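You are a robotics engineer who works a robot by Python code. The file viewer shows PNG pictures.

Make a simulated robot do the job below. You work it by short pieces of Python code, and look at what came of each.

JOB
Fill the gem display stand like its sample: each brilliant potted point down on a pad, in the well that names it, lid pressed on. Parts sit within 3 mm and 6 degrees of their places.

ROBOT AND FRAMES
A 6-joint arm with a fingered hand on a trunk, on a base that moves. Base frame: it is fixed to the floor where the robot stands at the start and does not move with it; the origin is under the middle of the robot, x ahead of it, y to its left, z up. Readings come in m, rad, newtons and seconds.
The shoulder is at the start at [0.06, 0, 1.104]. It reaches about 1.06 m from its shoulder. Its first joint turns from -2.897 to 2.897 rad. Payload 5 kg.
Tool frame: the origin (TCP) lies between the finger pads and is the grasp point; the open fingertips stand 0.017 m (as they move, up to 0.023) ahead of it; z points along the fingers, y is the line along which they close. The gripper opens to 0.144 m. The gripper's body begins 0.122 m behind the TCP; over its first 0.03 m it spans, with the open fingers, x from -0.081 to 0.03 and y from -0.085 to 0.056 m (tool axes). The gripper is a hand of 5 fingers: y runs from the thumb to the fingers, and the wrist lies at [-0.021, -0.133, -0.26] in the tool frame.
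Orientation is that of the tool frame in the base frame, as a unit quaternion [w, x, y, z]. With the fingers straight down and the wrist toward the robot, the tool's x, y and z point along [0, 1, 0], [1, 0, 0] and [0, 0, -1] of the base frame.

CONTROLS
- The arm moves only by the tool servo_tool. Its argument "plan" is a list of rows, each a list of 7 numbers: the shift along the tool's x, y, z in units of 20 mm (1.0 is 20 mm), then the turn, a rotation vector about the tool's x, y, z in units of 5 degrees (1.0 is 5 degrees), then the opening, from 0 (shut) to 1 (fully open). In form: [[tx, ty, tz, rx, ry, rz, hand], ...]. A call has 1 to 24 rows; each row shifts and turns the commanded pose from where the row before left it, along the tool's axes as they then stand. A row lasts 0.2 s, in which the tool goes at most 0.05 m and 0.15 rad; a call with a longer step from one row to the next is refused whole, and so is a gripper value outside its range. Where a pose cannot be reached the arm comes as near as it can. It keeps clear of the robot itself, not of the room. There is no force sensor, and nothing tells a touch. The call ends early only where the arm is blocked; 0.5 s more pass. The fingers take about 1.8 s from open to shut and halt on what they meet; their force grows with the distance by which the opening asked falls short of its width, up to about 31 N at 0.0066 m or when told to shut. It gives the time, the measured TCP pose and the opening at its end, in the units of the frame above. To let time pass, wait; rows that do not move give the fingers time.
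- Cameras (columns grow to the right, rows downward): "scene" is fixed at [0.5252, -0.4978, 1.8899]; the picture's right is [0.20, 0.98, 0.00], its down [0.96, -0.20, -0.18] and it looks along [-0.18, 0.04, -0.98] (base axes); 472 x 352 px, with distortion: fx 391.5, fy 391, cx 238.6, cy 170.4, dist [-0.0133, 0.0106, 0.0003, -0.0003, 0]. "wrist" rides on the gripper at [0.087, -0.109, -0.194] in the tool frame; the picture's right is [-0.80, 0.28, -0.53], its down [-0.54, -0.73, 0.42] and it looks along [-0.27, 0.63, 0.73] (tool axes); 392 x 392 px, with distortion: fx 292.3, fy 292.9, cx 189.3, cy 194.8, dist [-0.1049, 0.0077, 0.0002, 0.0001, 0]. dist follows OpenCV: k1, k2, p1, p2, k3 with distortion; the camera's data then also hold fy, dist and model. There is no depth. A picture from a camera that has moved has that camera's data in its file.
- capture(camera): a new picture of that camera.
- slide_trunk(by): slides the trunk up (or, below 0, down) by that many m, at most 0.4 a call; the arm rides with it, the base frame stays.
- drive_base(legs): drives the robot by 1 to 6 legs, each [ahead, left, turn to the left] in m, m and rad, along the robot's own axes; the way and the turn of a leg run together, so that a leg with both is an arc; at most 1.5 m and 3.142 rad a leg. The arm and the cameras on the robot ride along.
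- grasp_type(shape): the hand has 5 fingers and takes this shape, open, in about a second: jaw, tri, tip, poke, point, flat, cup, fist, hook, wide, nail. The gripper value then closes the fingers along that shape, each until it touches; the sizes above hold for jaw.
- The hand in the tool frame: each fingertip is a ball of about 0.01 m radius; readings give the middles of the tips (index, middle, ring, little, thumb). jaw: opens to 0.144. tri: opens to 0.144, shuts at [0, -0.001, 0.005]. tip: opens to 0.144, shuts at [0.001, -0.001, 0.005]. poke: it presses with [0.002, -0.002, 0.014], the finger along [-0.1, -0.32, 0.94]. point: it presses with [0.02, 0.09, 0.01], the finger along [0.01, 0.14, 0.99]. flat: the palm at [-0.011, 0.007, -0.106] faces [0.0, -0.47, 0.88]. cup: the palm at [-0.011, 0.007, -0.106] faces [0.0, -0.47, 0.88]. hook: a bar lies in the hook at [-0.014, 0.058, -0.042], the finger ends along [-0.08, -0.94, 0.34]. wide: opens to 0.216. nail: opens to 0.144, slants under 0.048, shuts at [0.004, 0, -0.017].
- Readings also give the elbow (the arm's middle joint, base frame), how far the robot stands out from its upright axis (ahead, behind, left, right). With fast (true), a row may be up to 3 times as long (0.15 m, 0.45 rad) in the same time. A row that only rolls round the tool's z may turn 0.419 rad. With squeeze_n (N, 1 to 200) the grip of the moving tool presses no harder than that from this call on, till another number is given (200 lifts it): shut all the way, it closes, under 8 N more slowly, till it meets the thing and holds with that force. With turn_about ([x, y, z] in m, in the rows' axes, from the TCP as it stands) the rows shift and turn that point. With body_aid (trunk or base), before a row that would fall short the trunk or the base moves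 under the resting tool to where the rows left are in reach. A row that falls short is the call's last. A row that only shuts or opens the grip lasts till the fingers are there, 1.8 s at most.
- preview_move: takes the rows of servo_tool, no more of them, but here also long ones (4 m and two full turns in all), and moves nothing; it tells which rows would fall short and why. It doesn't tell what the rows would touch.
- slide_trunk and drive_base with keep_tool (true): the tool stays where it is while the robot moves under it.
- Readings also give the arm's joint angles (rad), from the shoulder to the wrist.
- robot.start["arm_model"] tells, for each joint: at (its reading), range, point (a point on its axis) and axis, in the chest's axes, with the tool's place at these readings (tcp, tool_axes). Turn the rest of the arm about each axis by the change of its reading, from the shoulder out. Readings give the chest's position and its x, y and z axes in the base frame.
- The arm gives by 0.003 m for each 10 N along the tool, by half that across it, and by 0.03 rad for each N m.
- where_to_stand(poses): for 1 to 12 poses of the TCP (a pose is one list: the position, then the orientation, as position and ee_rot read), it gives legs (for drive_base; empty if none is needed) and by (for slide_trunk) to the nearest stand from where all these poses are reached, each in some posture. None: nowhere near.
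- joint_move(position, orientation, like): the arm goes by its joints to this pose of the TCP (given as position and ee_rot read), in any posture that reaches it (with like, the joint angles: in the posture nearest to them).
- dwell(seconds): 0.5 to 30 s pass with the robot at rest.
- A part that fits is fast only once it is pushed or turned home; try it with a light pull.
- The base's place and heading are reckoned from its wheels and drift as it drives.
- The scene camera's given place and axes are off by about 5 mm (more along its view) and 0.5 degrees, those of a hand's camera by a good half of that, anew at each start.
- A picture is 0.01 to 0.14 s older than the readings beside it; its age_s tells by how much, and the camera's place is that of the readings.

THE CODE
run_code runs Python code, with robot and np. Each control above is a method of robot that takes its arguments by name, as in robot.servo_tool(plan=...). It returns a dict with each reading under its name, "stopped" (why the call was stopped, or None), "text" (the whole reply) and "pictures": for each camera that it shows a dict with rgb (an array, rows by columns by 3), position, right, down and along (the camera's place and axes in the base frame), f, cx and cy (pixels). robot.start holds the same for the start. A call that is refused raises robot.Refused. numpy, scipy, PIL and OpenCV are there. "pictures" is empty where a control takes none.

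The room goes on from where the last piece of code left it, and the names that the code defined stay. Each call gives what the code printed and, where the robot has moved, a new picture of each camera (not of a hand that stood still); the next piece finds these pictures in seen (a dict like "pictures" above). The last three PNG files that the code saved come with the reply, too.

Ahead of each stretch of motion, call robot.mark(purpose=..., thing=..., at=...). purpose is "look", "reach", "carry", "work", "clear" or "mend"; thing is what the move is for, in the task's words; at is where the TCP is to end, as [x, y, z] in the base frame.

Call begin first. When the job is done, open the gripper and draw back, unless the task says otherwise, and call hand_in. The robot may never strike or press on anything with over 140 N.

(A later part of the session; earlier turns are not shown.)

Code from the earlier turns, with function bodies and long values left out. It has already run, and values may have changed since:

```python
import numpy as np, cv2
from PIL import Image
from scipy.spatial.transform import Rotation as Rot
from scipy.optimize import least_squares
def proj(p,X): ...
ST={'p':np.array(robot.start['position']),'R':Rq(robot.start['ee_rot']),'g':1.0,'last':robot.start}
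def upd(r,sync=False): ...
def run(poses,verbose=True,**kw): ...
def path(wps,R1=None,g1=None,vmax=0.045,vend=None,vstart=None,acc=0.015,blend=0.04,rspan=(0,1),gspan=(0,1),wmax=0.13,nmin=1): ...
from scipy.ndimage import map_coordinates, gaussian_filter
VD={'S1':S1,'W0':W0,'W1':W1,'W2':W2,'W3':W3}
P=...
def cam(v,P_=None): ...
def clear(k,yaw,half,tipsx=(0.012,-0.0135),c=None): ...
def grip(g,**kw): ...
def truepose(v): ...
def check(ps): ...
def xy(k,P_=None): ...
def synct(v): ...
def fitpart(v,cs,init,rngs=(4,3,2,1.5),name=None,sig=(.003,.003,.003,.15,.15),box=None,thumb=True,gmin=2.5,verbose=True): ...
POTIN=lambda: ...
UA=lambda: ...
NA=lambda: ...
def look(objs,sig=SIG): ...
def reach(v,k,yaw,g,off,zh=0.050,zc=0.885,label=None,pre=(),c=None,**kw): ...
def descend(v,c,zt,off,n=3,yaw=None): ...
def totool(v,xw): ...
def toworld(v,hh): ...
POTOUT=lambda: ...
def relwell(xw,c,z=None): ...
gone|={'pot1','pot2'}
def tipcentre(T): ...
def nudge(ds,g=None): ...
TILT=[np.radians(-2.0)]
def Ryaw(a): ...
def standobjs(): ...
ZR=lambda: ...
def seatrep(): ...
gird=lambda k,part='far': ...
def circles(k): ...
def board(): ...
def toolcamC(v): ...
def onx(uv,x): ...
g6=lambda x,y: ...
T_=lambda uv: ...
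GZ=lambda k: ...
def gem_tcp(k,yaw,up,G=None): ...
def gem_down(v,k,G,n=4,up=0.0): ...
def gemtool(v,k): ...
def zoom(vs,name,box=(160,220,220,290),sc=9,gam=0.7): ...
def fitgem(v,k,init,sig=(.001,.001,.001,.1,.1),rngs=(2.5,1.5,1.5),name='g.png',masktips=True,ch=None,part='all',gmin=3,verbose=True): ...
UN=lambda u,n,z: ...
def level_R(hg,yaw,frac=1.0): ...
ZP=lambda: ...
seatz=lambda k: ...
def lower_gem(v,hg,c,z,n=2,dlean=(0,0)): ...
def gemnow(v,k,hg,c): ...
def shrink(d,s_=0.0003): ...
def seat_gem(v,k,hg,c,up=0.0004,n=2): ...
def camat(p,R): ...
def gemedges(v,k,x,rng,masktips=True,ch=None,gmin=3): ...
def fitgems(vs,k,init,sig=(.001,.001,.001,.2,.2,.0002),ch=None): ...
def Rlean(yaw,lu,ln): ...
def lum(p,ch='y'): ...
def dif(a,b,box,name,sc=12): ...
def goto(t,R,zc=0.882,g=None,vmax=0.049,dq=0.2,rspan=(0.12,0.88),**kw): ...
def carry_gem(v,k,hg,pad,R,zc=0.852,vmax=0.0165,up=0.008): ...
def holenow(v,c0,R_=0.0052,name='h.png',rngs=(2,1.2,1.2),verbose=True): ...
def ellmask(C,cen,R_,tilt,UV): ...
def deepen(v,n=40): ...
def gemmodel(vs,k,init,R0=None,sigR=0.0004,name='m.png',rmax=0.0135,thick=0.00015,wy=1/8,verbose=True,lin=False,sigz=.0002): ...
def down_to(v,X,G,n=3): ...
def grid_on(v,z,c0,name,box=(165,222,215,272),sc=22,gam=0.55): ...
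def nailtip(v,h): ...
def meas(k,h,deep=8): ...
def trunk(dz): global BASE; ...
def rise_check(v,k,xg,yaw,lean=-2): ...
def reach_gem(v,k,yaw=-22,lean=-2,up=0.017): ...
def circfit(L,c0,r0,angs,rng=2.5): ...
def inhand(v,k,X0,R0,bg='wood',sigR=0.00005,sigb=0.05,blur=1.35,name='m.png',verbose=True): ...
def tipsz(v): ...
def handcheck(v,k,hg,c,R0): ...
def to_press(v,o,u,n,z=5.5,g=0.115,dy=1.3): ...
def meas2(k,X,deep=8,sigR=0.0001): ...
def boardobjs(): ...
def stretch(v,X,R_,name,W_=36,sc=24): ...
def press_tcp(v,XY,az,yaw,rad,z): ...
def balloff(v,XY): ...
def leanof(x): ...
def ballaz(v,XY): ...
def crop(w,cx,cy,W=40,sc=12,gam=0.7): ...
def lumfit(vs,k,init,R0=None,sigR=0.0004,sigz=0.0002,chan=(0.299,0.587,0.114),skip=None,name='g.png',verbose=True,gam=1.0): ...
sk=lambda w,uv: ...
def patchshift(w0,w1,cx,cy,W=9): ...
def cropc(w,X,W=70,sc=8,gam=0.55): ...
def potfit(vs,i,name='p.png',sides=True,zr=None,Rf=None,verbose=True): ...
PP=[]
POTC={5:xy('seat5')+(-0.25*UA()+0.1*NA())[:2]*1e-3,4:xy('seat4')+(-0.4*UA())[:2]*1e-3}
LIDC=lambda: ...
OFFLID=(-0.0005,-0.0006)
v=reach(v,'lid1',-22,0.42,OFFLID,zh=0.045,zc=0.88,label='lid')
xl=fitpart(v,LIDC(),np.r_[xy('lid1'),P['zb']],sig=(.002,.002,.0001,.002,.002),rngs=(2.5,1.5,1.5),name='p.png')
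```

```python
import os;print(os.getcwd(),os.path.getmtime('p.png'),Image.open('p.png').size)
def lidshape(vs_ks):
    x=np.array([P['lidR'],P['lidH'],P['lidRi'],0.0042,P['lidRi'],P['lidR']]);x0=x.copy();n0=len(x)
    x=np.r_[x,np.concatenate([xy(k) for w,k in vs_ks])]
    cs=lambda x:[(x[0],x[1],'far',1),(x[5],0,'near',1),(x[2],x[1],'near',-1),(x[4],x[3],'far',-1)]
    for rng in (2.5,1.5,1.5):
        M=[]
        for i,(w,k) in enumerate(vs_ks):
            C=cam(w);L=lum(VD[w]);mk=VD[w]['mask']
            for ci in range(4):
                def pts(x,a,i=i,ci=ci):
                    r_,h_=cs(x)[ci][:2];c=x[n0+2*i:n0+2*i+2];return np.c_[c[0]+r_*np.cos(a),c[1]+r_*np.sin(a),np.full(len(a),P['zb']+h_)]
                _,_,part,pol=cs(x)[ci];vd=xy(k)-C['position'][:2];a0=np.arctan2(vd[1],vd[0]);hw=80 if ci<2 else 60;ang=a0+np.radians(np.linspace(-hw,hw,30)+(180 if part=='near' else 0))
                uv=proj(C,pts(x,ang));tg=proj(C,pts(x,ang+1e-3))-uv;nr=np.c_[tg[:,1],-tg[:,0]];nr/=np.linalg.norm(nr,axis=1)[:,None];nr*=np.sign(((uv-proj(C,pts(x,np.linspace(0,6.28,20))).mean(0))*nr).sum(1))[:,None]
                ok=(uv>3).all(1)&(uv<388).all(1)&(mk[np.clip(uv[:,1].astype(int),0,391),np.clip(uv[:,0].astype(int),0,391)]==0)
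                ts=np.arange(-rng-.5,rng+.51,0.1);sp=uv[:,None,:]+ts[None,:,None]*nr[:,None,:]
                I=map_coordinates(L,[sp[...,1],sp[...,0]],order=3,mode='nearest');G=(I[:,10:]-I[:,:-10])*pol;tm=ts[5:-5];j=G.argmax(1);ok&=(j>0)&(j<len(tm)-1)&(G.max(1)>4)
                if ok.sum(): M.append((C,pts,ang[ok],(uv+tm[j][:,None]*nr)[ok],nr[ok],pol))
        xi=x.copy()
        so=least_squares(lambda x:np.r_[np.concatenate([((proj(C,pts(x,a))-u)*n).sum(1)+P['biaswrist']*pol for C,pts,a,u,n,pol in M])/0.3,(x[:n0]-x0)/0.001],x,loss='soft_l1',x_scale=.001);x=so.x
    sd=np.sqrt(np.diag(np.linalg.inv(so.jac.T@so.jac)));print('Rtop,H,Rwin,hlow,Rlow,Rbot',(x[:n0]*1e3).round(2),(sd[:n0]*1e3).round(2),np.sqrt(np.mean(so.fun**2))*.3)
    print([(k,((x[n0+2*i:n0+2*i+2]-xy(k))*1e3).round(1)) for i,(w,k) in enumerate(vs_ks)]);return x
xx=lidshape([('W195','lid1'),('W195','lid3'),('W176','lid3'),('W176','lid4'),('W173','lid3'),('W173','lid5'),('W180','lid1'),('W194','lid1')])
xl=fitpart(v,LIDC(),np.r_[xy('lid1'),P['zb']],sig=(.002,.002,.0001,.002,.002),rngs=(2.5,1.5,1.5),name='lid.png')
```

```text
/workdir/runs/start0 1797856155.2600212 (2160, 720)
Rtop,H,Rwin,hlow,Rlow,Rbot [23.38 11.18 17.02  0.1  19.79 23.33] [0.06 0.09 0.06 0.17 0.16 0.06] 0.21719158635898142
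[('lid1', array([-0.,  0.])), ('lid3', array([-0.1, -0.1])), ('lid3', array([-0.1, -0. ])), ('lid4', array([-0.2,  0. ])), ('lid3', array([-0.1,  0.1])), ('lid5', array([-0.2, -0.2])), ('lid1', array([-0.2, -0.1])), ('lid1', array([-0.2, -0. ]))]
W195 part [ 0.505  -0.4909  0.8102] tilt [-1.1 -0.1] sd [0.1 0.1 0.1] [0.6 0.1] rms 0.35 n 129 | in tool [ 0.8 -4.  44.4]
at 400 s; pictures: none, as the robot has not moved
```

View /workdir/runs/start0/lid.png

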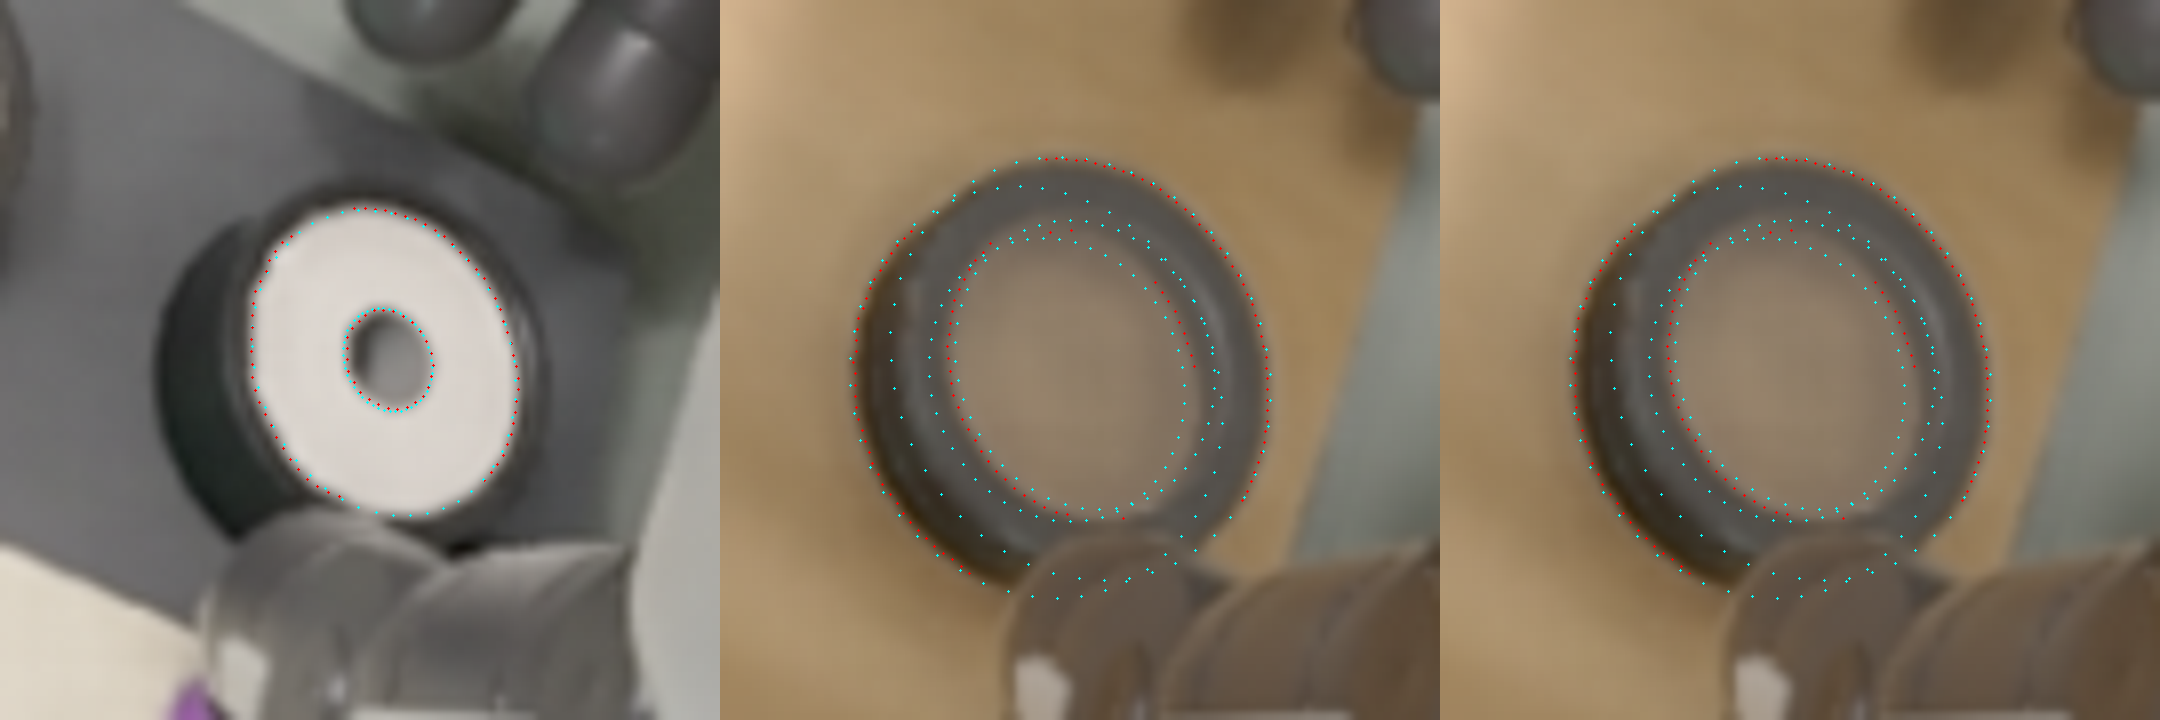

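```python
P['lidH']=0.01118;P['lidRi']=0.0170;P['lidR']=0.02337
LIDC=lambda:[(P['lidR'],P['lidH'],'far',1,1),(P['lidR'],0,'near',1,1),(P['lidRi'],P['lidH'],'near',-1),(0.0198,0.0001,'far',-1)]
def lidfit(w,init,sig=(.002,.002,.0001,.002,.002),rngs=(2.5,1.5,1.5),cs=None,**kw):
    x=fitpart(w,cs or LIDC(),init,sig=sig,rngs=rngs,name='lid0.png',**kw);Image.open('lid0.png').resize((1620,540),Image.LANCZOS).save('lid.png');return x
def balls(w,z0):
    p=VD[w];tp,tR=truepose(w);print('TCP h',round((tp[2]-z0)*1e3,1),'ball centres h (index, middle, thumb)',[round(((tp+tR@p['tips'][j])[2]-z0)*1e3,1) for j in (0,1,4)],'tips',(p['tips'][[0,1,4]]*1e3).round(1).tolist())
TILT[0]=np.radians(-1.5);OFFLID=(-0.0002,0.0003)
ps=descend(v,xy('lid1'),P['zb']+0.0164,OFFLID,n=4,yaw=-22)
ps=[(p,R,0.42-0.03*min(1,(i+1)/3)) for i,(p,R,g) in enumerate(ps)]
r=run(ps)
v=look(board());balls(v,P['zb']);xl=lidfit(v,np.r_[xy('lid1'),P['zb']])
```

```text
t 401.2 n 4 pos [0.5044, -0.4916, 0.827] err mm [-0.4 -0.9  0.5] rot deg [ 0.22  0.05 -0.01] w 0.0564 stop None
W196 rms 0.09 n 212 true [ 0.5043 -0.4909  0.8269] | camread-true [ 1.   0.1 -0.2] read-true [ 0.1 -0.7  0.1] | tilt [0.24 0.06 0.01] yaw -22.1 camread rot [ 0.04 -0.04 -0.02]
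TCP h 16.7 ball centres h (index, middle, thumb) [np.float64(12.1), np.float64(12.3), np.float64(11.0)] tips [[12.1, 38.0, 5.6], [-12.6, 38.2, 5.3], [0.4, -40.4, 4.8]]
W196 part [ 0.5049 -0.491   0.8101] tilt [-0. -0.] sd [0.1 0.1 0.1] [0.1 0.1] rms 0.2 n 166 | in tool [ 0.1  0.2 16.8]
at 401 s; pictures: scene, wrist, lid.png
```

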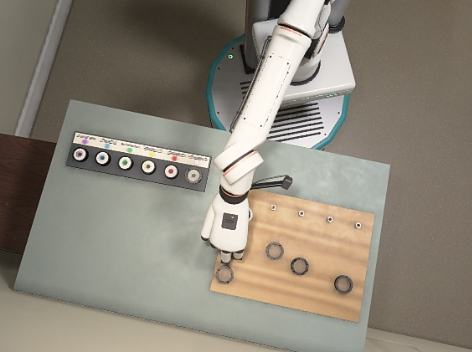

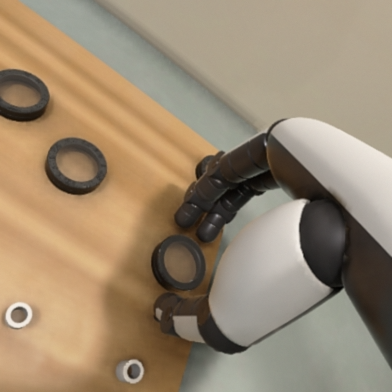

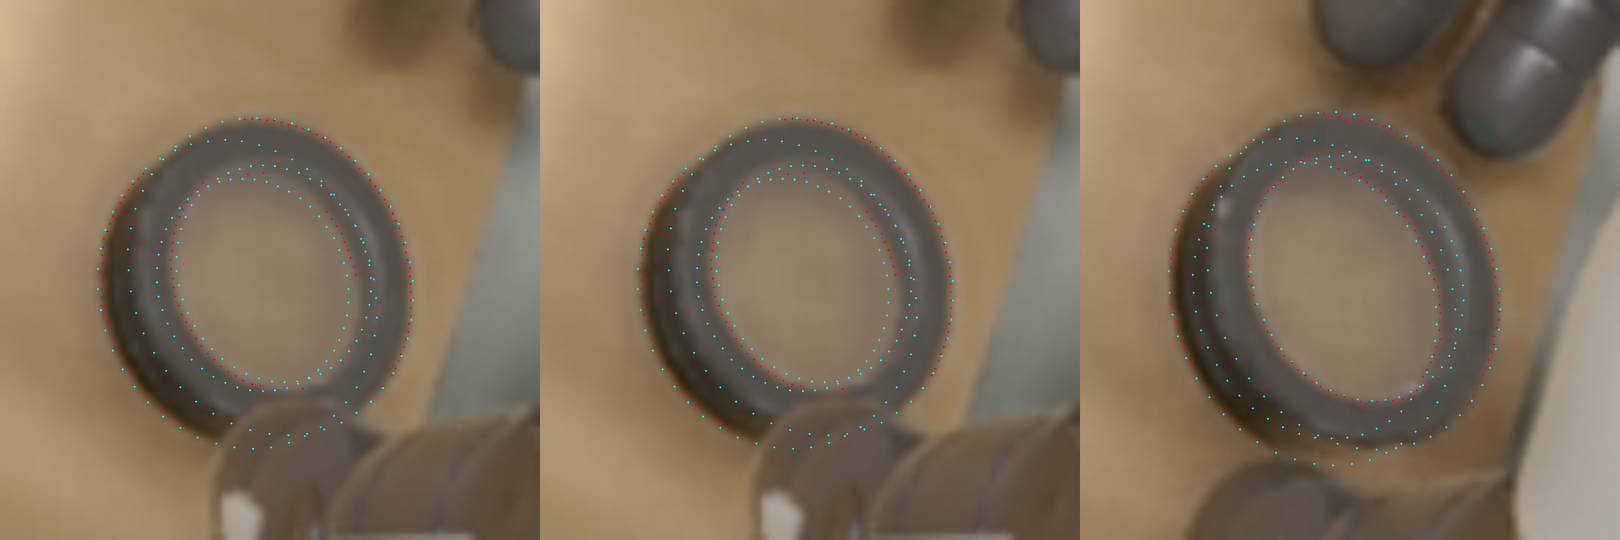

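```python
w0=v
r=trunk(-1.2)
v=look(board());balls(v,P['zb'])
print('index',patchshift(w0,v,186,215,8),'middle',patchshift(w0,v,208,230,8),'thumb',patchshift(w0,v,170,312,10))
```

```text
W197 rms 0.1 n 211 true [ 0.504  -0.4908  0.8267] | camread-true [ 1.1  0.1 -0.2] read-true [ 0.1 -0.7  0.2] | tilt [0.25 0.07 0.01] yaw -22.12 camread rot [ 0.05 -0.04 -0.01]
TCP h 16.6 ball centres h (index, middle, thumb) [np.float64(11.9), np.float64(12.1), np.float64(11.4)] tips [[12.1, 38.0, 5.6], [-12.6, 38.2, 5.3], [0.3, -39.3, 4.2]]
index [ 0.01 -0.11] middle [-0.  0.] thumb [ 0.01 -0.26]
at 402 s; pictures: scene, wrist
```

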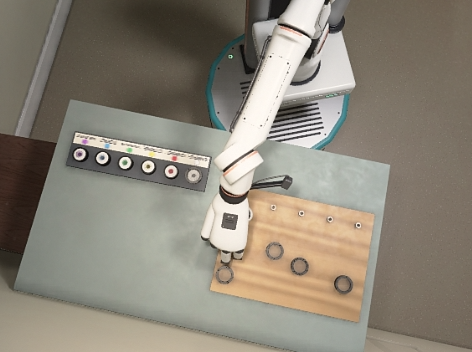

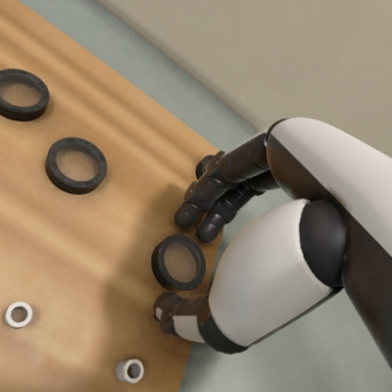

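```python
synct(v)
r=run(grip(0)+grip(0),squeeze_n=5);print(r['fingertips'][:2],r['fingertips'][4],tipcentre(r['fingertips']))
gone.add('lid1')
v=look(board());balls(v,P['zb']);xl=lidfit(v,np.r_[xy('lid1'),P['zb']],sig=(.002,.002,.0002,.02,.02));h0=totool(v,xl)
robot.mark(purpose='carry',thing='lid',at=list(np.r_[POTC[5],P['zs']+0.026]))
synct(v)
r=run(nudge([(0,0,2),(0,0,3),(0,0,3),(0,0,2)]));print(r['fingertips'][:2],r['fingertips'][4],tipcentre(r['fingertips']))
v=look(board());balls(v,P['zb']);xl=lidfit(v,toworld(v,h0),sig=(.001,.001,.002,.05,.05));h1=totool(v,xl);print(h0.round(4),h1.round(4));relwell(xl,xy('lid1'),P['zb'])
```

```text
t 403.4 n 2 pos [0.504, -0.4916, 0.8266] err mm [ 0.  -0.8 -0.1] rot deg [-0.03 -0.02  0.1 ] w 0.0407 stop None
[[0.0123, 0.0287, 0.0058], [-0.012, 0.028, 0.0051]] [0.0006, -0.0333, 0.0038] (array([ 1. , -1.3]), np.float64(32.0))
W198 rms 0.1 n 182 true [ 0.5039 -0.4909  0.8263] | camread-true [ 1.1  0.1 -0. ] read-true [ 0.1 -0.7  0.3] | tilt [0.26 0.04 0.01] yaw -22.12 camread rot [ 0.03 -0.03 -0.01]
TCP h 16.2 ball centres h (index, middle, thumb) [np.float64(11.1), np.float64(11.7), np.float64(11.6)] tips [[12.3, 28.7, 5.8], [-12.0, 28.0, 5.1], [0.6, -33.3, 3.8]]
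W198 part [ 0.504  -0.4903  0.81  ] tilt [-0.  -0.4] sd [0.1 0.2 0.2] [0.3 0.4] rms 0.21 n 120 | in tool [ 0.6 -0.5 16.3]
t 404.7 n 4 pos [0.5034, -0.4908, 0.8357] err mm [-0.5  0.1 -0.6] rot deg [-0.13 -0.05  0.1 ] w 0.0405 stop None
[[0.0123, 0.0287, 0.0058], [-0.012, 0.028, 0.0051]] [0.0006, -0.0333, 0.0038] (array([ 1. , -1.3]), np.float64(32.0))
W199 rms 0.09 n 180 true [ 0.5042 -0.4906  0.8357] | camread-true [-0.3  1.1 -0.5] read-true [-0.8 -0.2  0. ] | tilt [ 0.22 -0.03  0.01] yaw -22.14 camread rot [0.07 0.   0.02]
TCP h 25.5 ball centres h (index, middle, thumb) [np.float64(20.5), np.float64(21.1), np.float64(20.9)] tips [[12.3, 28.7, 5.8], [-12.0, 28.0, 5.1], [0.6, -33.3, 3.8]]
W199 part [ 0.5045 -0.4907  0.8183] tilt [-2.2  1.1] sd [0.3 0.4 0.7] [0.4 0.5] rms 0.2 n 117 | in tool [-0.  -0.2 17.4]
[ 6.000e-04 -5.000e-04  1.630e-02  2.200e-03  1.780e-02 -9.998e-01] [-0.000e+00 -2.000e-04  1.740e-02  4.610e-02  2.950e-02 -9.985e-01]
   rel place u,n,z mm [ 0.1 -0.7  8.1] top leans to u,n deg [2.4 0.2]
at 405 s; pictures: scene, wrist, lid.png
```

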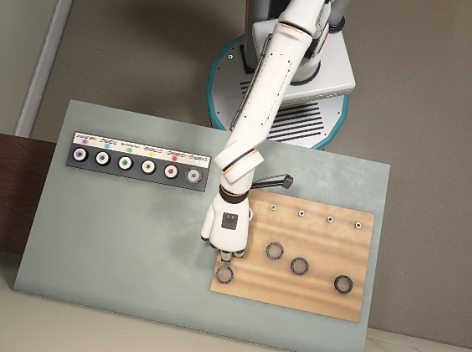

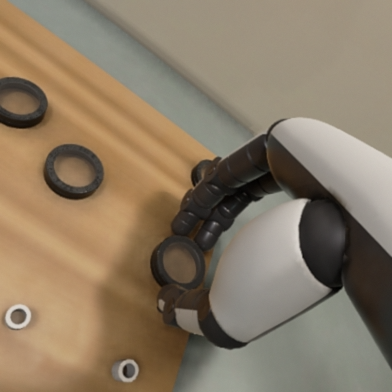

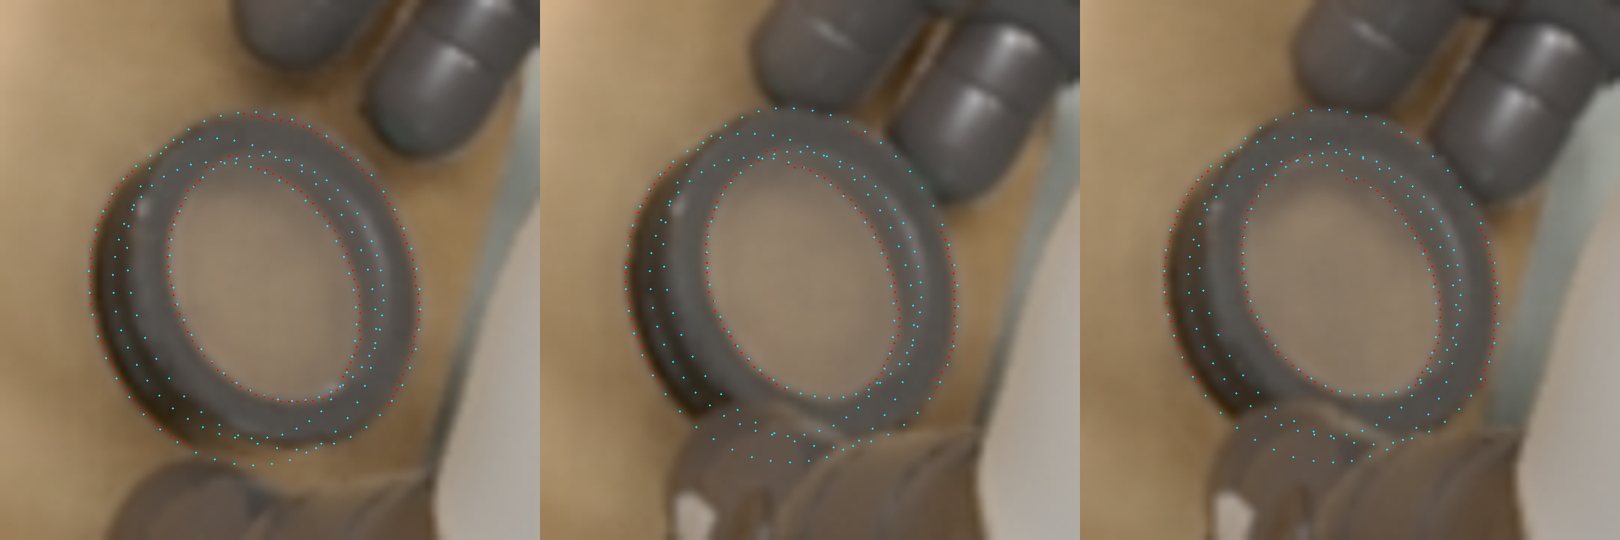

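```python
w1=v;r=robot.dwell(seconds=1.0);upd(r)
v=look(board());deepen(v,4);xl=lidfit(v,toworld(v,h0),sig=(.001,.001,.002,.05,.05));h2=totool(v,xl)
def prof(w,p0,p1,n=200):
    t=np.linspace(0,1,n)[:,None];q=np.array(p0)*(1-t)+np.array(p1)*t;return map_coordinates(lum(VD[w]),[q[:,1],q[:,0]],order=3)
def edgeat(w,p0,p1,pol):
    I=prof(w,p0,p1);L=np.linalg.norm(np.subtract(p1,p0));d=int(round(199/L/2));G=(I[2*d:]-I[:-2*d])*pol;return round((G.argmax()+d)*L/199,2)
for w in ('W198',w1,v):
    print(w,'left foot',edgeat(w,(146,262),(156,262),-1),'left window',edgeat(w,(159,258),(169,258),1),'right window',edgeat(w,(190,266),(200,266),-1),'right top',edgeat(w,(200,268),(210,268),1),'low window',edgeat(w,(181,276),(181,286),-1),'up-left',edgeat(w,(163,235),(170,242),-1))
Image.fromarray(np.hstack([crop(w,178,262,W=72,sc=8,gam=0.55) for w in ('W198',w1,v)])).save('z.png')
```

```text
W200 rms 0.09 n 181 true [ 0.5043 -0.4906  0.8356] | camread-true [-0.3  1.  -0.4] read-true [-0.8 -0.2 -0. ] | tilt [ 0.21 -0.03  0.01] yaw -22.13 camread rot [ 0.07 -0.    0.02]
W200 part [ 0.5045 -0.4907  0.8182] tilt [-2.2  1.2] sd [0.3 0.4 0.6] [0.4 0.4] rms 0.2 n 120 | in tool [-0.  -0.2 17.4]
W198 left foot 3.77 left window 4.12 right window 4.72 right top 4.57 low window 6.73 up-left 3.93
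W199 left foot 3.62 left window 3.52 right window 5.38 right top 4.67 low window 6.53 up-left 3.78
W200 left foot 3.62 left window 3.52 right window 5.38 right top 4.77 low window 6.53 up-left 3.73
at 406 s; pictures: scene, wrist, lid.png, z.png
```

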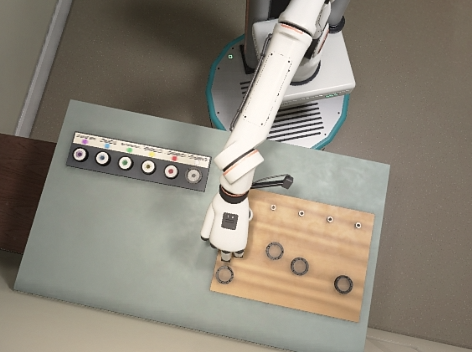

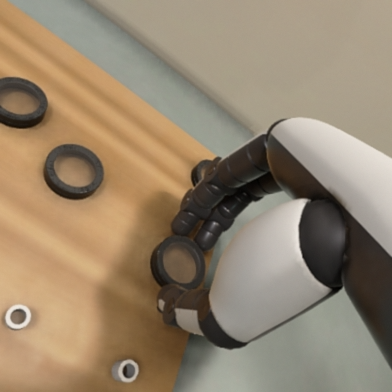

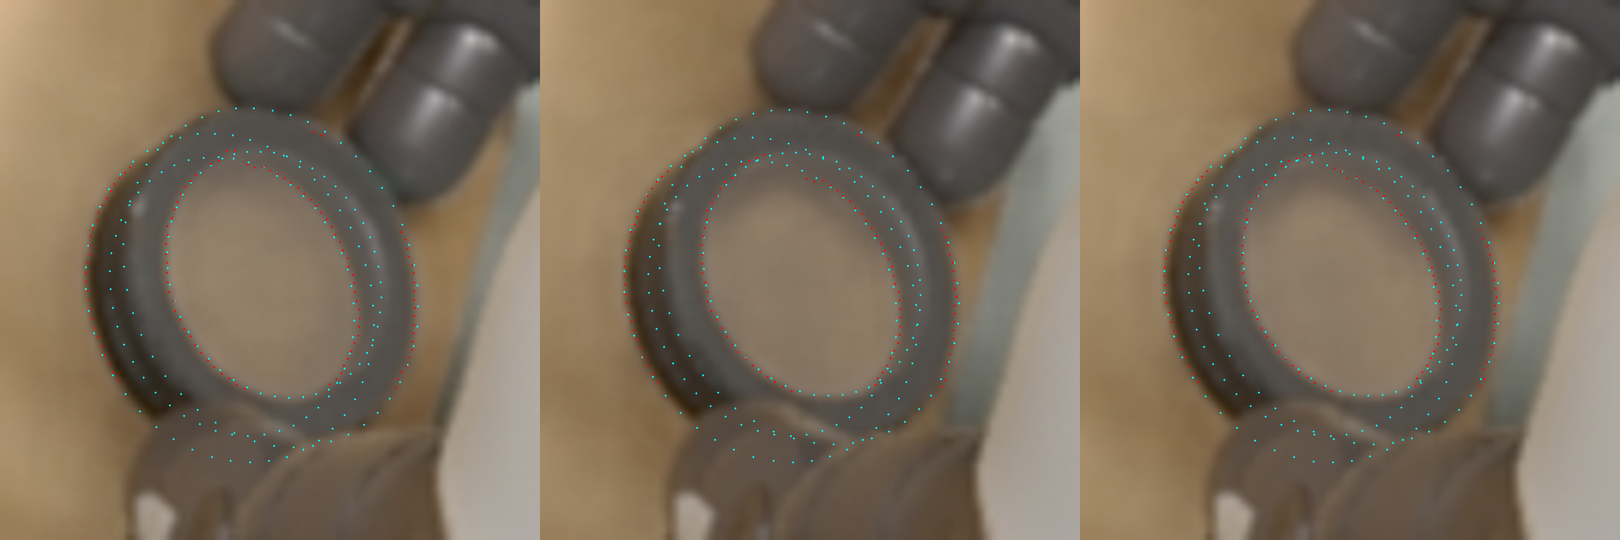

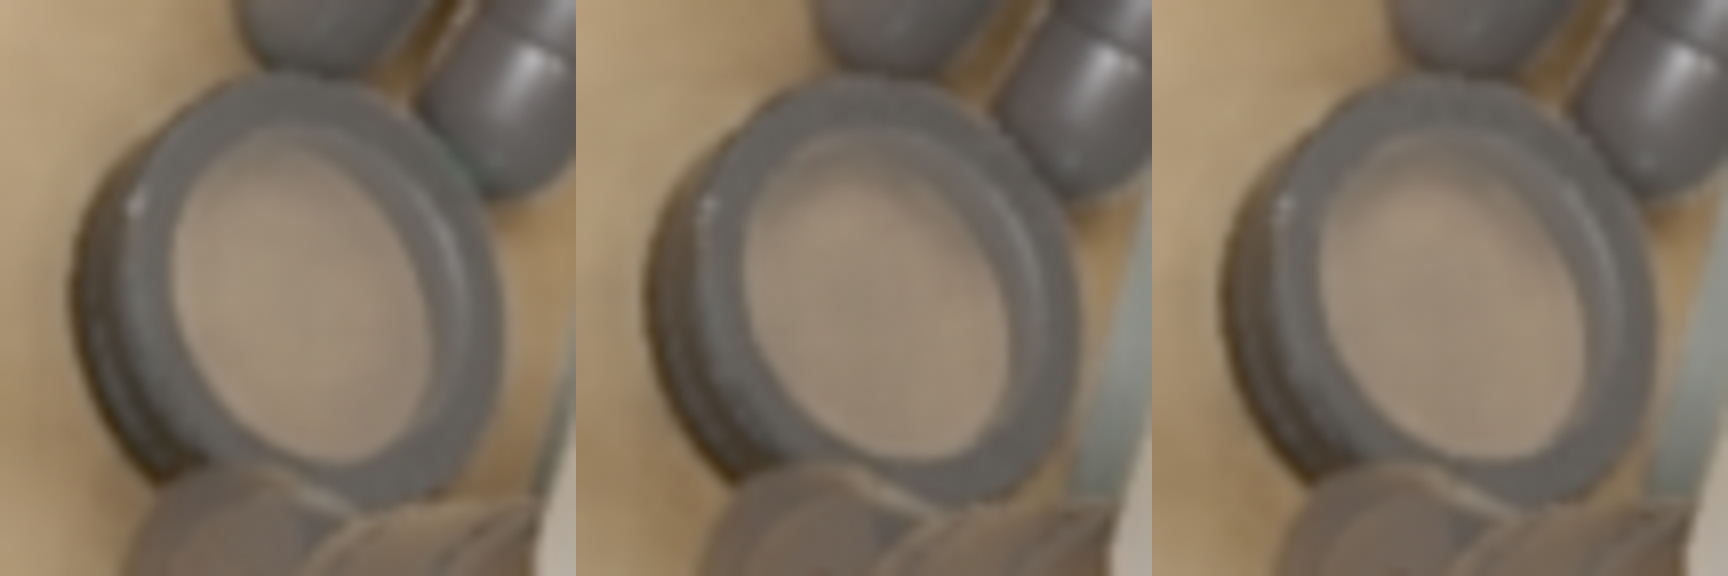

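```python
def levelR(R,h,yaw=None):
    """tool orientation near R that makes the held part's axis vertical"""
    a=R@h[3:6];a/=np.linalg.norm(a);rv=np.cross(a,[0,0,1.]);return Rot.from_rotvec(rv*np.arcsin(np.linalg.norm(rv))/max(np.linalg.norm(rv),1e-9)).as_matrix()@R
def lidcarry(v,h,i,yaw,up=0.006,zc=0.866,vmax=0.018,via=()):
    synct(v);R=levelR(Ryaw(yaw),h);T=np.r_[POTC[i],ZR()+up]-R@h[:3];p=ST['p'].copy();d=T[:2]-p[:2];d/=np.linalg.norm(d)
    ps=path([np.r_[p[:2]+0.012*d,zc],*[np.r_[a,zc] for a in via],np.r_[T[:2]-0.006*d,zc],T],R,vmax=vmax,acc=0.004,blend=0.03,vstart=0.004,vend=0.003,rspan=(0.1,0.9))
    n=len(ps);assert check(ps[:24]);robot.mark(purpose='carry',thing='lid',at=list(T-[0,0,up+0.004]))
    m=int(np.ceil(n/24));L=int(np.ceil(n/m))
    for j in range(0,n,L):
        r=run(ps[j:j+L])
        if r['gripper_width']<0.03: print('LOST?');break
    return look(standobjs())
h=h2.copy();h[:3]=0.5*(h2[:3]+np.r_[h0[:2],0.0167]);print(h)
v=lidcarry(v,h,5,-22);deepen(v,6)
relwell(toworld(v,h),POTC[5],ZR())
xl=lidfit(v,toworld(v,h),sig=(.001,.001,.001,.04,.04));relwell(xl,POTC[5],ZR())
Image.fromarray(np.hstack([crop(w,176,264,W=72,sc=8,gam=0.55) for w in ('W200',v)])).save('z.png')
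```

```text
[ 2.79276284e-04 -3.61945275e-04  1.70262783e-02  4.62672040e-02  3.06613846e-02 -9.98458424e-01]
19 every row is in reach | min q6 0.71 max dq [0.04 0.01 0.   0.01 0.03 0.03 0.06]
t 410.0 n 19 pos [0.3059, -0.6346, 0.8569] err mm [-0.7 -1.4  2.2] rot deg [-0.13  0.15  0.02] w 0.0405 stop None
W201 rms 0.23 n 182 true [ 0.3063 -0.6345  0.8565] | camread-true [ 0.   0.3 -0.9] read-true [-0.4 -0.1  0.4] | tilt [ 2.3  -1.18  0.07] yaw -22.03 camread rot [ 0.02  0.01 -0.03]
   rel place u,n,z mm [-1.3  0.2  7.8] top leans to u,n deg [0.1 0. ]
W201 part [ 0.3061 -0.633   0.8401] tilt [0.4 1.6] sd [0.4 0.5 0.8] [0.6 0.6] rms 0.68 n 93 | in tool [ 0.6 -1.2 16.4]
   rel place u,n,z mm [-1.1 -0.7  8.4] top leans to u,n deg [0.2 1.6]
at 410 s; pictures: scene, wrist, lid.png, z.png
```

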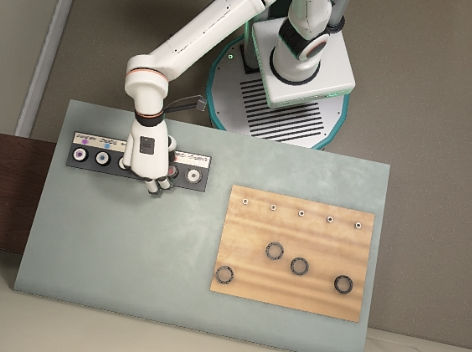

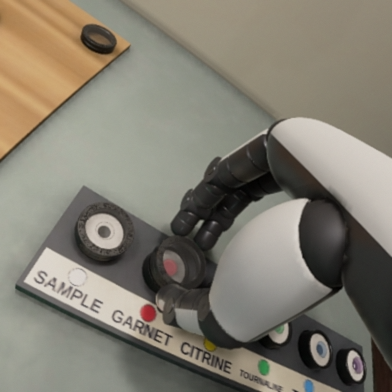

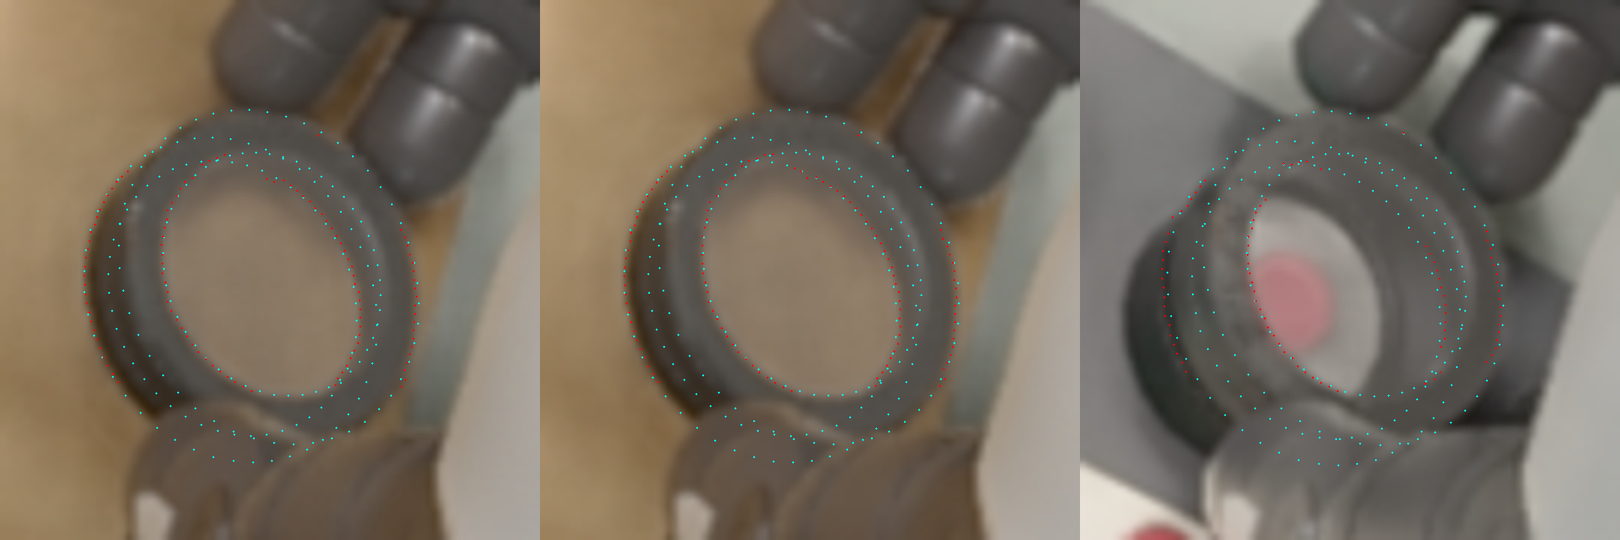

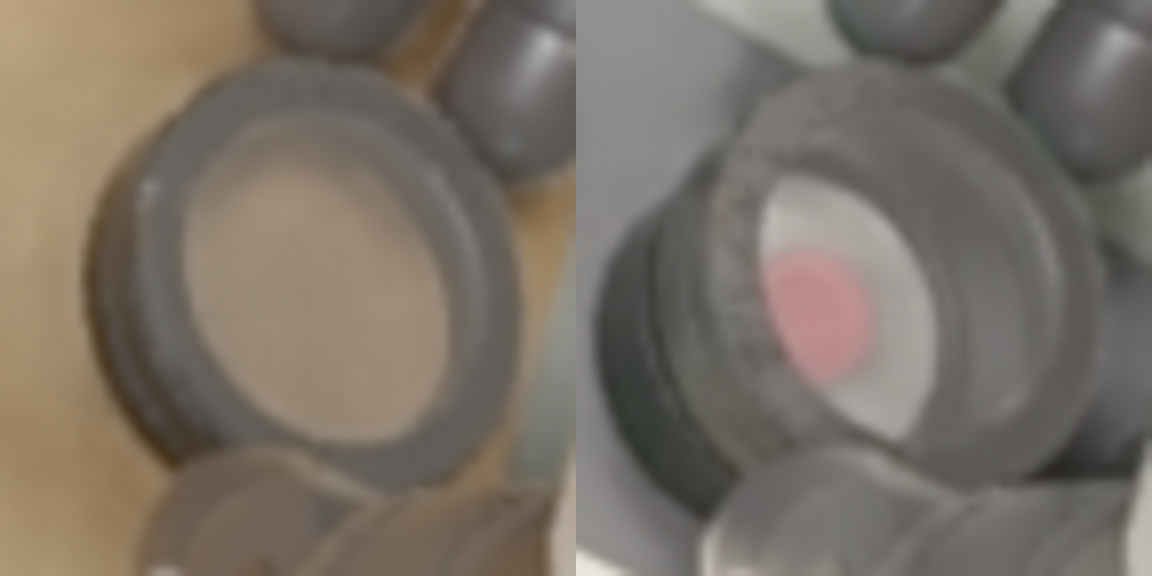

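```python
def lidlower(v,h,i,z,n=2,shr=0.0003):
    synct(v);cur=ST['p']+ST['R']@h[:3];d=np.r_[POTC[i],z]-cur;d[:2]=shrink(d[:2],shr);out=[]
    for j in range(1,n+1):
        t=j/n;a=min(1,t*n/max(1,n-1)) if n>1 else 1
        out.append((ST['p']+np.r_[d[:2]*a,d[2]*(1-(1-t)**1.5)],ST['R'].copy(),ST['g']))
    return out
def lidwhere(w,h,i):
    relwell(toworld(w,h),POTC[i],ZR());print('   edges: left window',edgeat(w,(159,258),(169,258),1),edgeat(w,(163,272),(170,266),1),'index',patchshift(WREF,w,182,222,7),'thumb',patchshift(WREF,w,168,300,9),'width',VD[w]['w'])
WREF=v;lidwhere('W200',h,5);lidwhere(v,h,5)
r=run(lidlower(v,h,5,ZR()+0.0015))
v=look(standobjs());lidwhere(v,h,5)
```

```text
rel place u,n,z mm [205.7 129.5 -13.2] top leans to u,n deg [2.4 0.3]
   edges: left window 3.52 2.87 index [0.   0.07] thumb [-0.  0.] width 0.0405
   rel place u,n,z mm [-1.3  0.2  7.8] top leans to u,n deg [0.1 0. ]
   edges: left window 3.52 3.15 index [0. 0.] thumb [0. 0.] width 0.0405
t 411.0 n 2 pos [0.3061, -0.6333, 0.851] err mm [-0.4  0.2  0.8] rot deg [-0.13  0.19 -0.03] w 0.0405 stop None
W202 rms 0.24 n 179 true [ 0.3064 -0.6333  0.8501] | camread-true [ 0.5 -0.7  0.4] read-true [-0.3 -0.   0.9] | tilt [ 2.26 -1.17  0.07] yaw -22.04 camread rot [-0.02 -0.01 -0.01]
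   rel place u,n,z mm [-0.1 -0.1  1.3] top leans to u,n deg [0.1 0. ]
   edges: left window 3.52 3.1 index [-0.   -0.01] thumb [0.01 0.06] width 0.0405
at 411 s; pictures: scene, wrist
```

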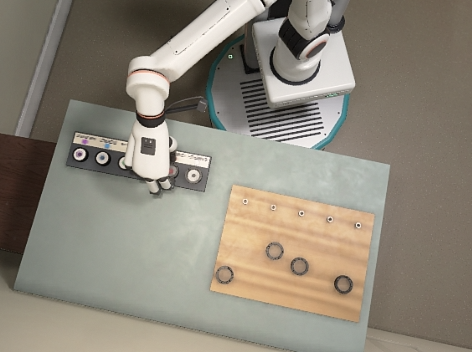

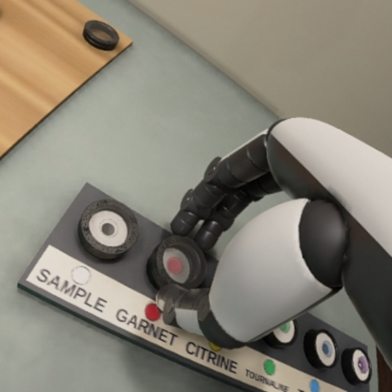

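```python
robot.mark(purpose='work',thing='lid, press it home',at=list(ST['p']-[0,0,0.0056]))
wa=v;r=trunk(-5.3)
v=look(standobjs());deepen(v,4);lidwhere(v,h,5)
Image.fromarray(np.hstack([crop(w,176,264,W=72,sc=8,gam=0.55) for w in (wa,v)])).save('z.png')
```

```text
W203 rms 0.24 n 176 true [ 0.3064 -0.6331  0.8448] | camread-true [-0.6 -0.5 -0.1] read-true [-0.5 -0.1 -0. ] | tilt [ 2.29 -1.14  0.07] yaw -22.03 camread rot [-0.03  0.08 -0.04]
   rel place u,n,z mm [-0.  -0.2 -3.9] top leans to u,n deg [0.1 0.1]
   edges: left window 3.52 3.1 index [0.   0.04] thumb [-0.04 -0.17] width 0.0405
at 412 s; pictures: scene, wrist, z.png
```

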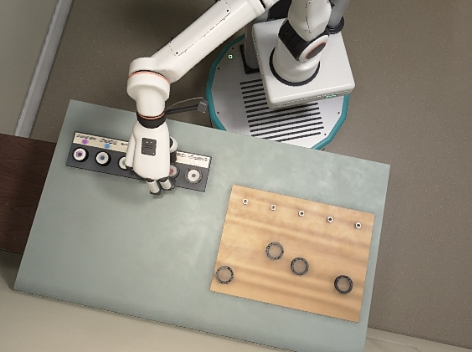

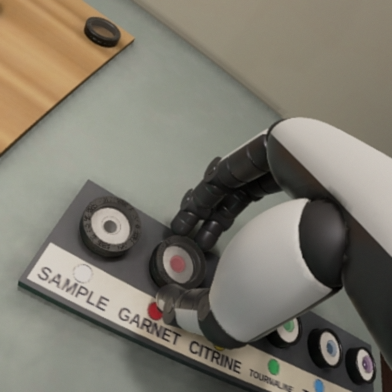

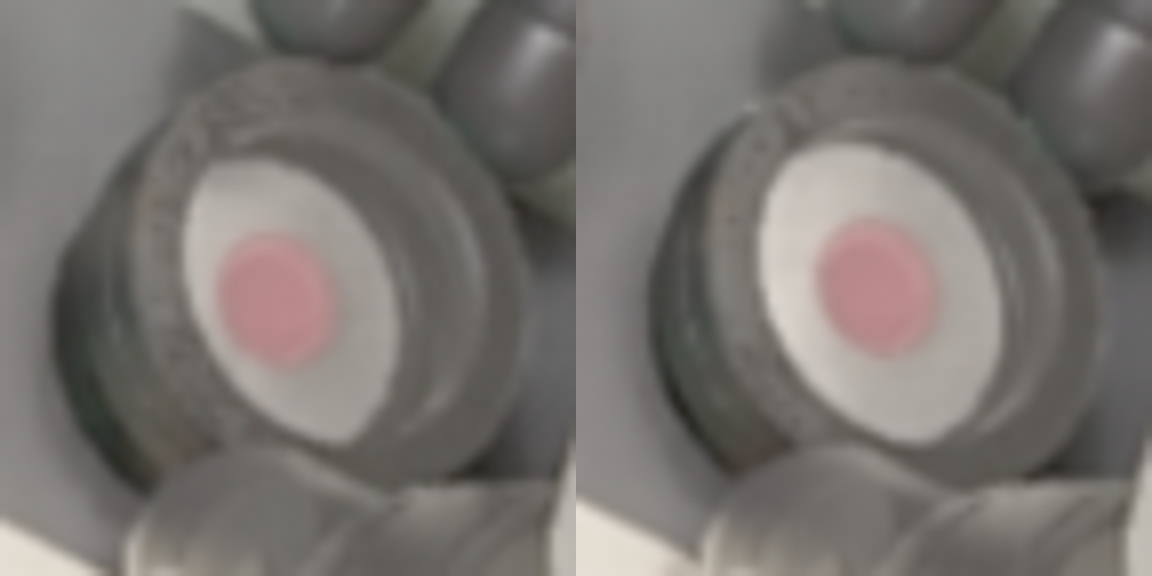

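```python
synct(v);pz=ST['p'].copy();wa=v
r=run(grip(0)+nudge([(0,0,-1.5),(0,0,-1.5),(0,0,-1.5)]),squeeze_n=15);print(r['fingertips'][:2],r['fingertips'][4])
v=look(standobjs());deepen(v,4);lidwhere(v,h,5)
Image.fromarray(np.hstack([crop(w,176,264,W=72,sc=8,gam=0.55) for w in (wa,v)])).save('z.png')
```

```text
t 412.9 n 4 pos [0.3064, -0.633, 0.8431] err mm [-0.   0.1  2.8] rot deg [-0.16 -0.   -0.03] w 0.0388 stop None
[[0.0131, 0.027, 0.0054], [-0.012, 0.028, 0.0051]] [-0.0006, -0.0323, 0.0048]
W204 rms 0.23 n 176 true [ 0.3067 -0.6336  0.8429] | camread-true [1.1 0.7 0.3] read-true [-0.3  0.6  0.2] | tilt [ 2.27 -1.15  0.07] yaw -22.04 camread rot [ 0.03 -0.01 -0.03]
   rel place u,n,z mm [-0.4  0.2 -5.8] top leans to u,n deg [0.1 0. ]
   edges: left window 3.57 3.06 index [0.11 0.6 ] thumb [ 0.34 -1.18] width 0.0388
at 413 s; pictures: scene, wrist, z.png
```

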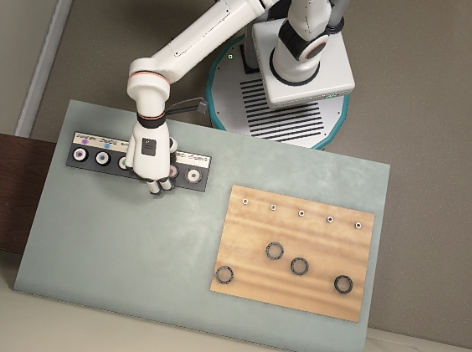

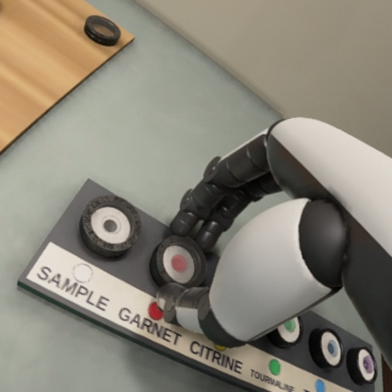

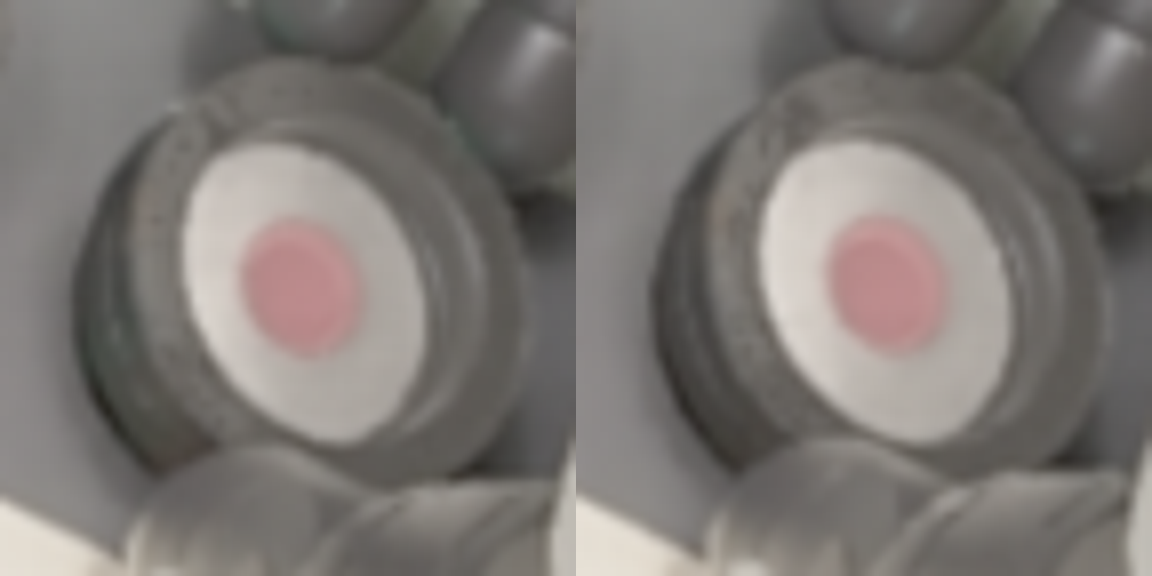

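```python
wa=v
r=run(nudge([(0,0,-2),(0,0,-1.7),(0,0,0)]));print(r['fingertips'][:2],r['fingertips'][4])
v=look(standobjs());deepen(v,4);lidwhere(v,h,5);print('give',(truepose(v)[0]-ST['p'])*1e3)
Image.fromarray(np.hstack([crop(w,176,264,W=72,sc=8,gam=0.55) for w in (wa,v)])).save('z.png')
```

```text
t 413.5 n 3 pos [0.3068, -0.6338, 0.8421] err mm [ 0.4 -0.7  5.5] rot deg [-0.22  0.09 -0.03] w 0.0393 stop None
[[0.0129, 0.028, 0.0053], [-0.012, 0.028, 0.0051]] [-0.0006, -0.0323, 0.0048]
W205 rms 0.21 n 174 true [ 0.3069 -0.6338  0.8416] | camread-true [ 0.6  0.6 -0.9] read-true [-0.1 -0.   0.5] | tilt [ 2.05 -1.29  0.07] yaw -22.05 camread rot [ 0.03 -0.01 -0.05]
   rel place u,n,z mm [-0.5  0.5 -7.1] top leans to u,n deg [ 0.3 -0.2]
   edges: left window 4.37 3.85 index [0.04 0.4 ] thumb [ 0.45 -1.15] width 0.0393
give [ 0.44128043 -0.62794346  4.99732579]
at 414 s; pictures: scene, wrist, z.png
```

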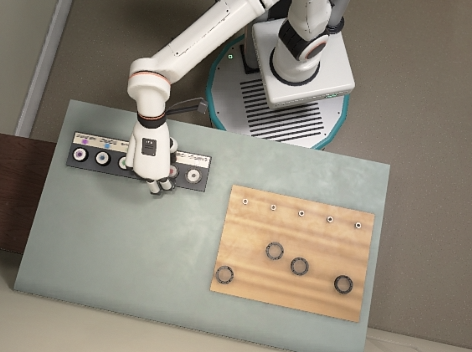

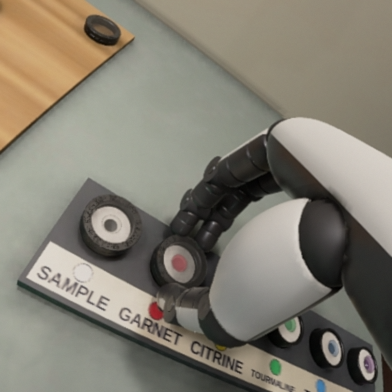

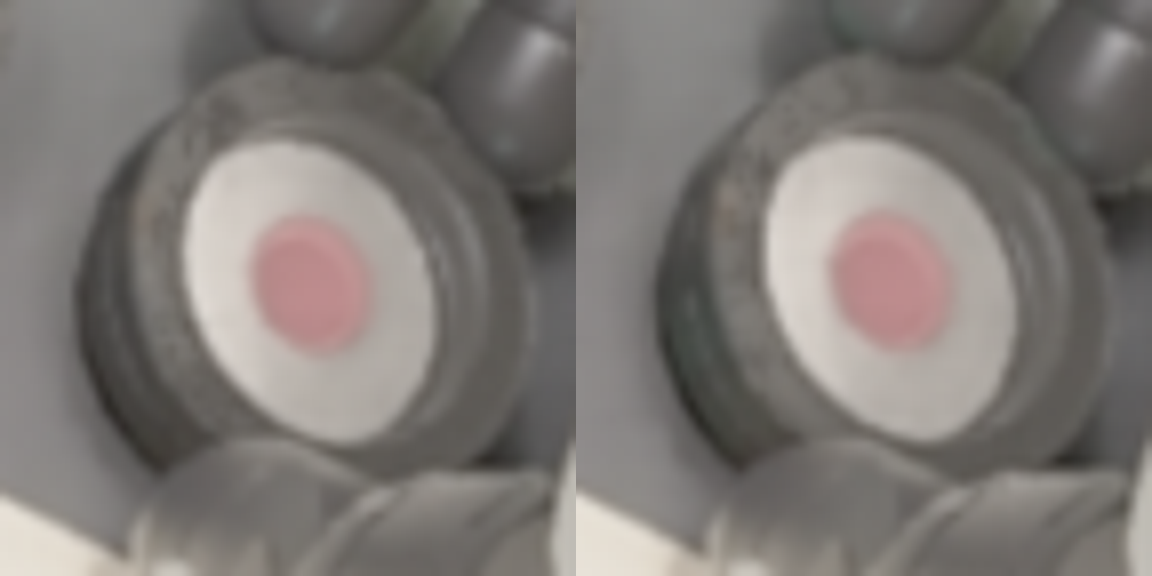

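```python
wa=v
def gempx(w,k):
    a=VD[w]['rgbf'];ch={'red':a[...,0]-a[...,1],'yellow':a[...,1]-a[...,2],'green':a[...,1]-a[...,0],'blue':a[...,2]-a[...,0],'purple':(a[...,0]+a[...,2])/2-a[...,1]}[k]
    s=ch[246:282,161:197].copy();s-=np.median(s);s=np.clip(s-0.35*s.max(),0,None);ys,xs_=np.mgrid[246:282,161:197];return np.array([(s*xs_).sum(),(s*ys).sum()]).round(0)/s.sum()
robot.mark(purpose='work',thing='lid, light pull to check it',at=list(ST['p']+[0,0,0.0086]))
r=run(nudge([(0,0,3),(0,0,2.5),(0,0,1.7),(0,0,1.4)]));print(r['fingertips'][:2],r['fingertips'][4])
v=look(standobjs());deepen(v,4);lidwhere(v,h,5);print('give',(truepose(v)[0]-ST['p'])*1e3)
for w in ('W202','W203','W204',wa,v): print(w,gempx(w,'red').round(2),edgeat(w,(159,258),(169,258),1),round(truepose(w)[0][2],4))
Image.fromarray(np.hstack([crop(w,176,264,W=72,sc=8,gam=0.55) for w in (wa,v)])).save('z.png')
```

```text
t 414.5 n 4 pos [0.3064, -0.6318, 0.8437] err mm [-0.   1.3 -1.5] rot deg [-0.19  0.25 -0.03] w 0.0386 stop None
[[0.0129, 0.028, 0.0053], [-0.012, 0.028, 0.0051]] [-0.0006, -0.0323, 0.0048]
W206 rms 0.19 n 174 true [ 0.3067 -0.6329  0.8446] | camread-true [-0.7  0.7  0.8] read-true [-0.3  1.1 -0.9] | tilt [ 2.27 -1.15  0.07] yaw -22.02 camread rot [ 0.01 -0.03 -0.01]
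   rel place u,n,z mm [ 0.3 -0.  -4.1] top leans to u,n deg [0.1 0. ]
   edges: left window 3.27 2.5 index [0.   0.46] thumb [ 0.5  -1.71] width 0.0386
give [ 0.26250857  0.23084819 -0.60034418]
W202 [174.08 264.96] 3.52 0.8501
W203 [177.14 263.42] 3.52 0.8448
W204 [178.41 263.01] 3.57 0.8429
W205 [178.93 262.69] 4.37 0.8416
W206 [177.99 263.05] 3.27 0.8446
at 415 s; pictures: scene, wrist, z.png
```

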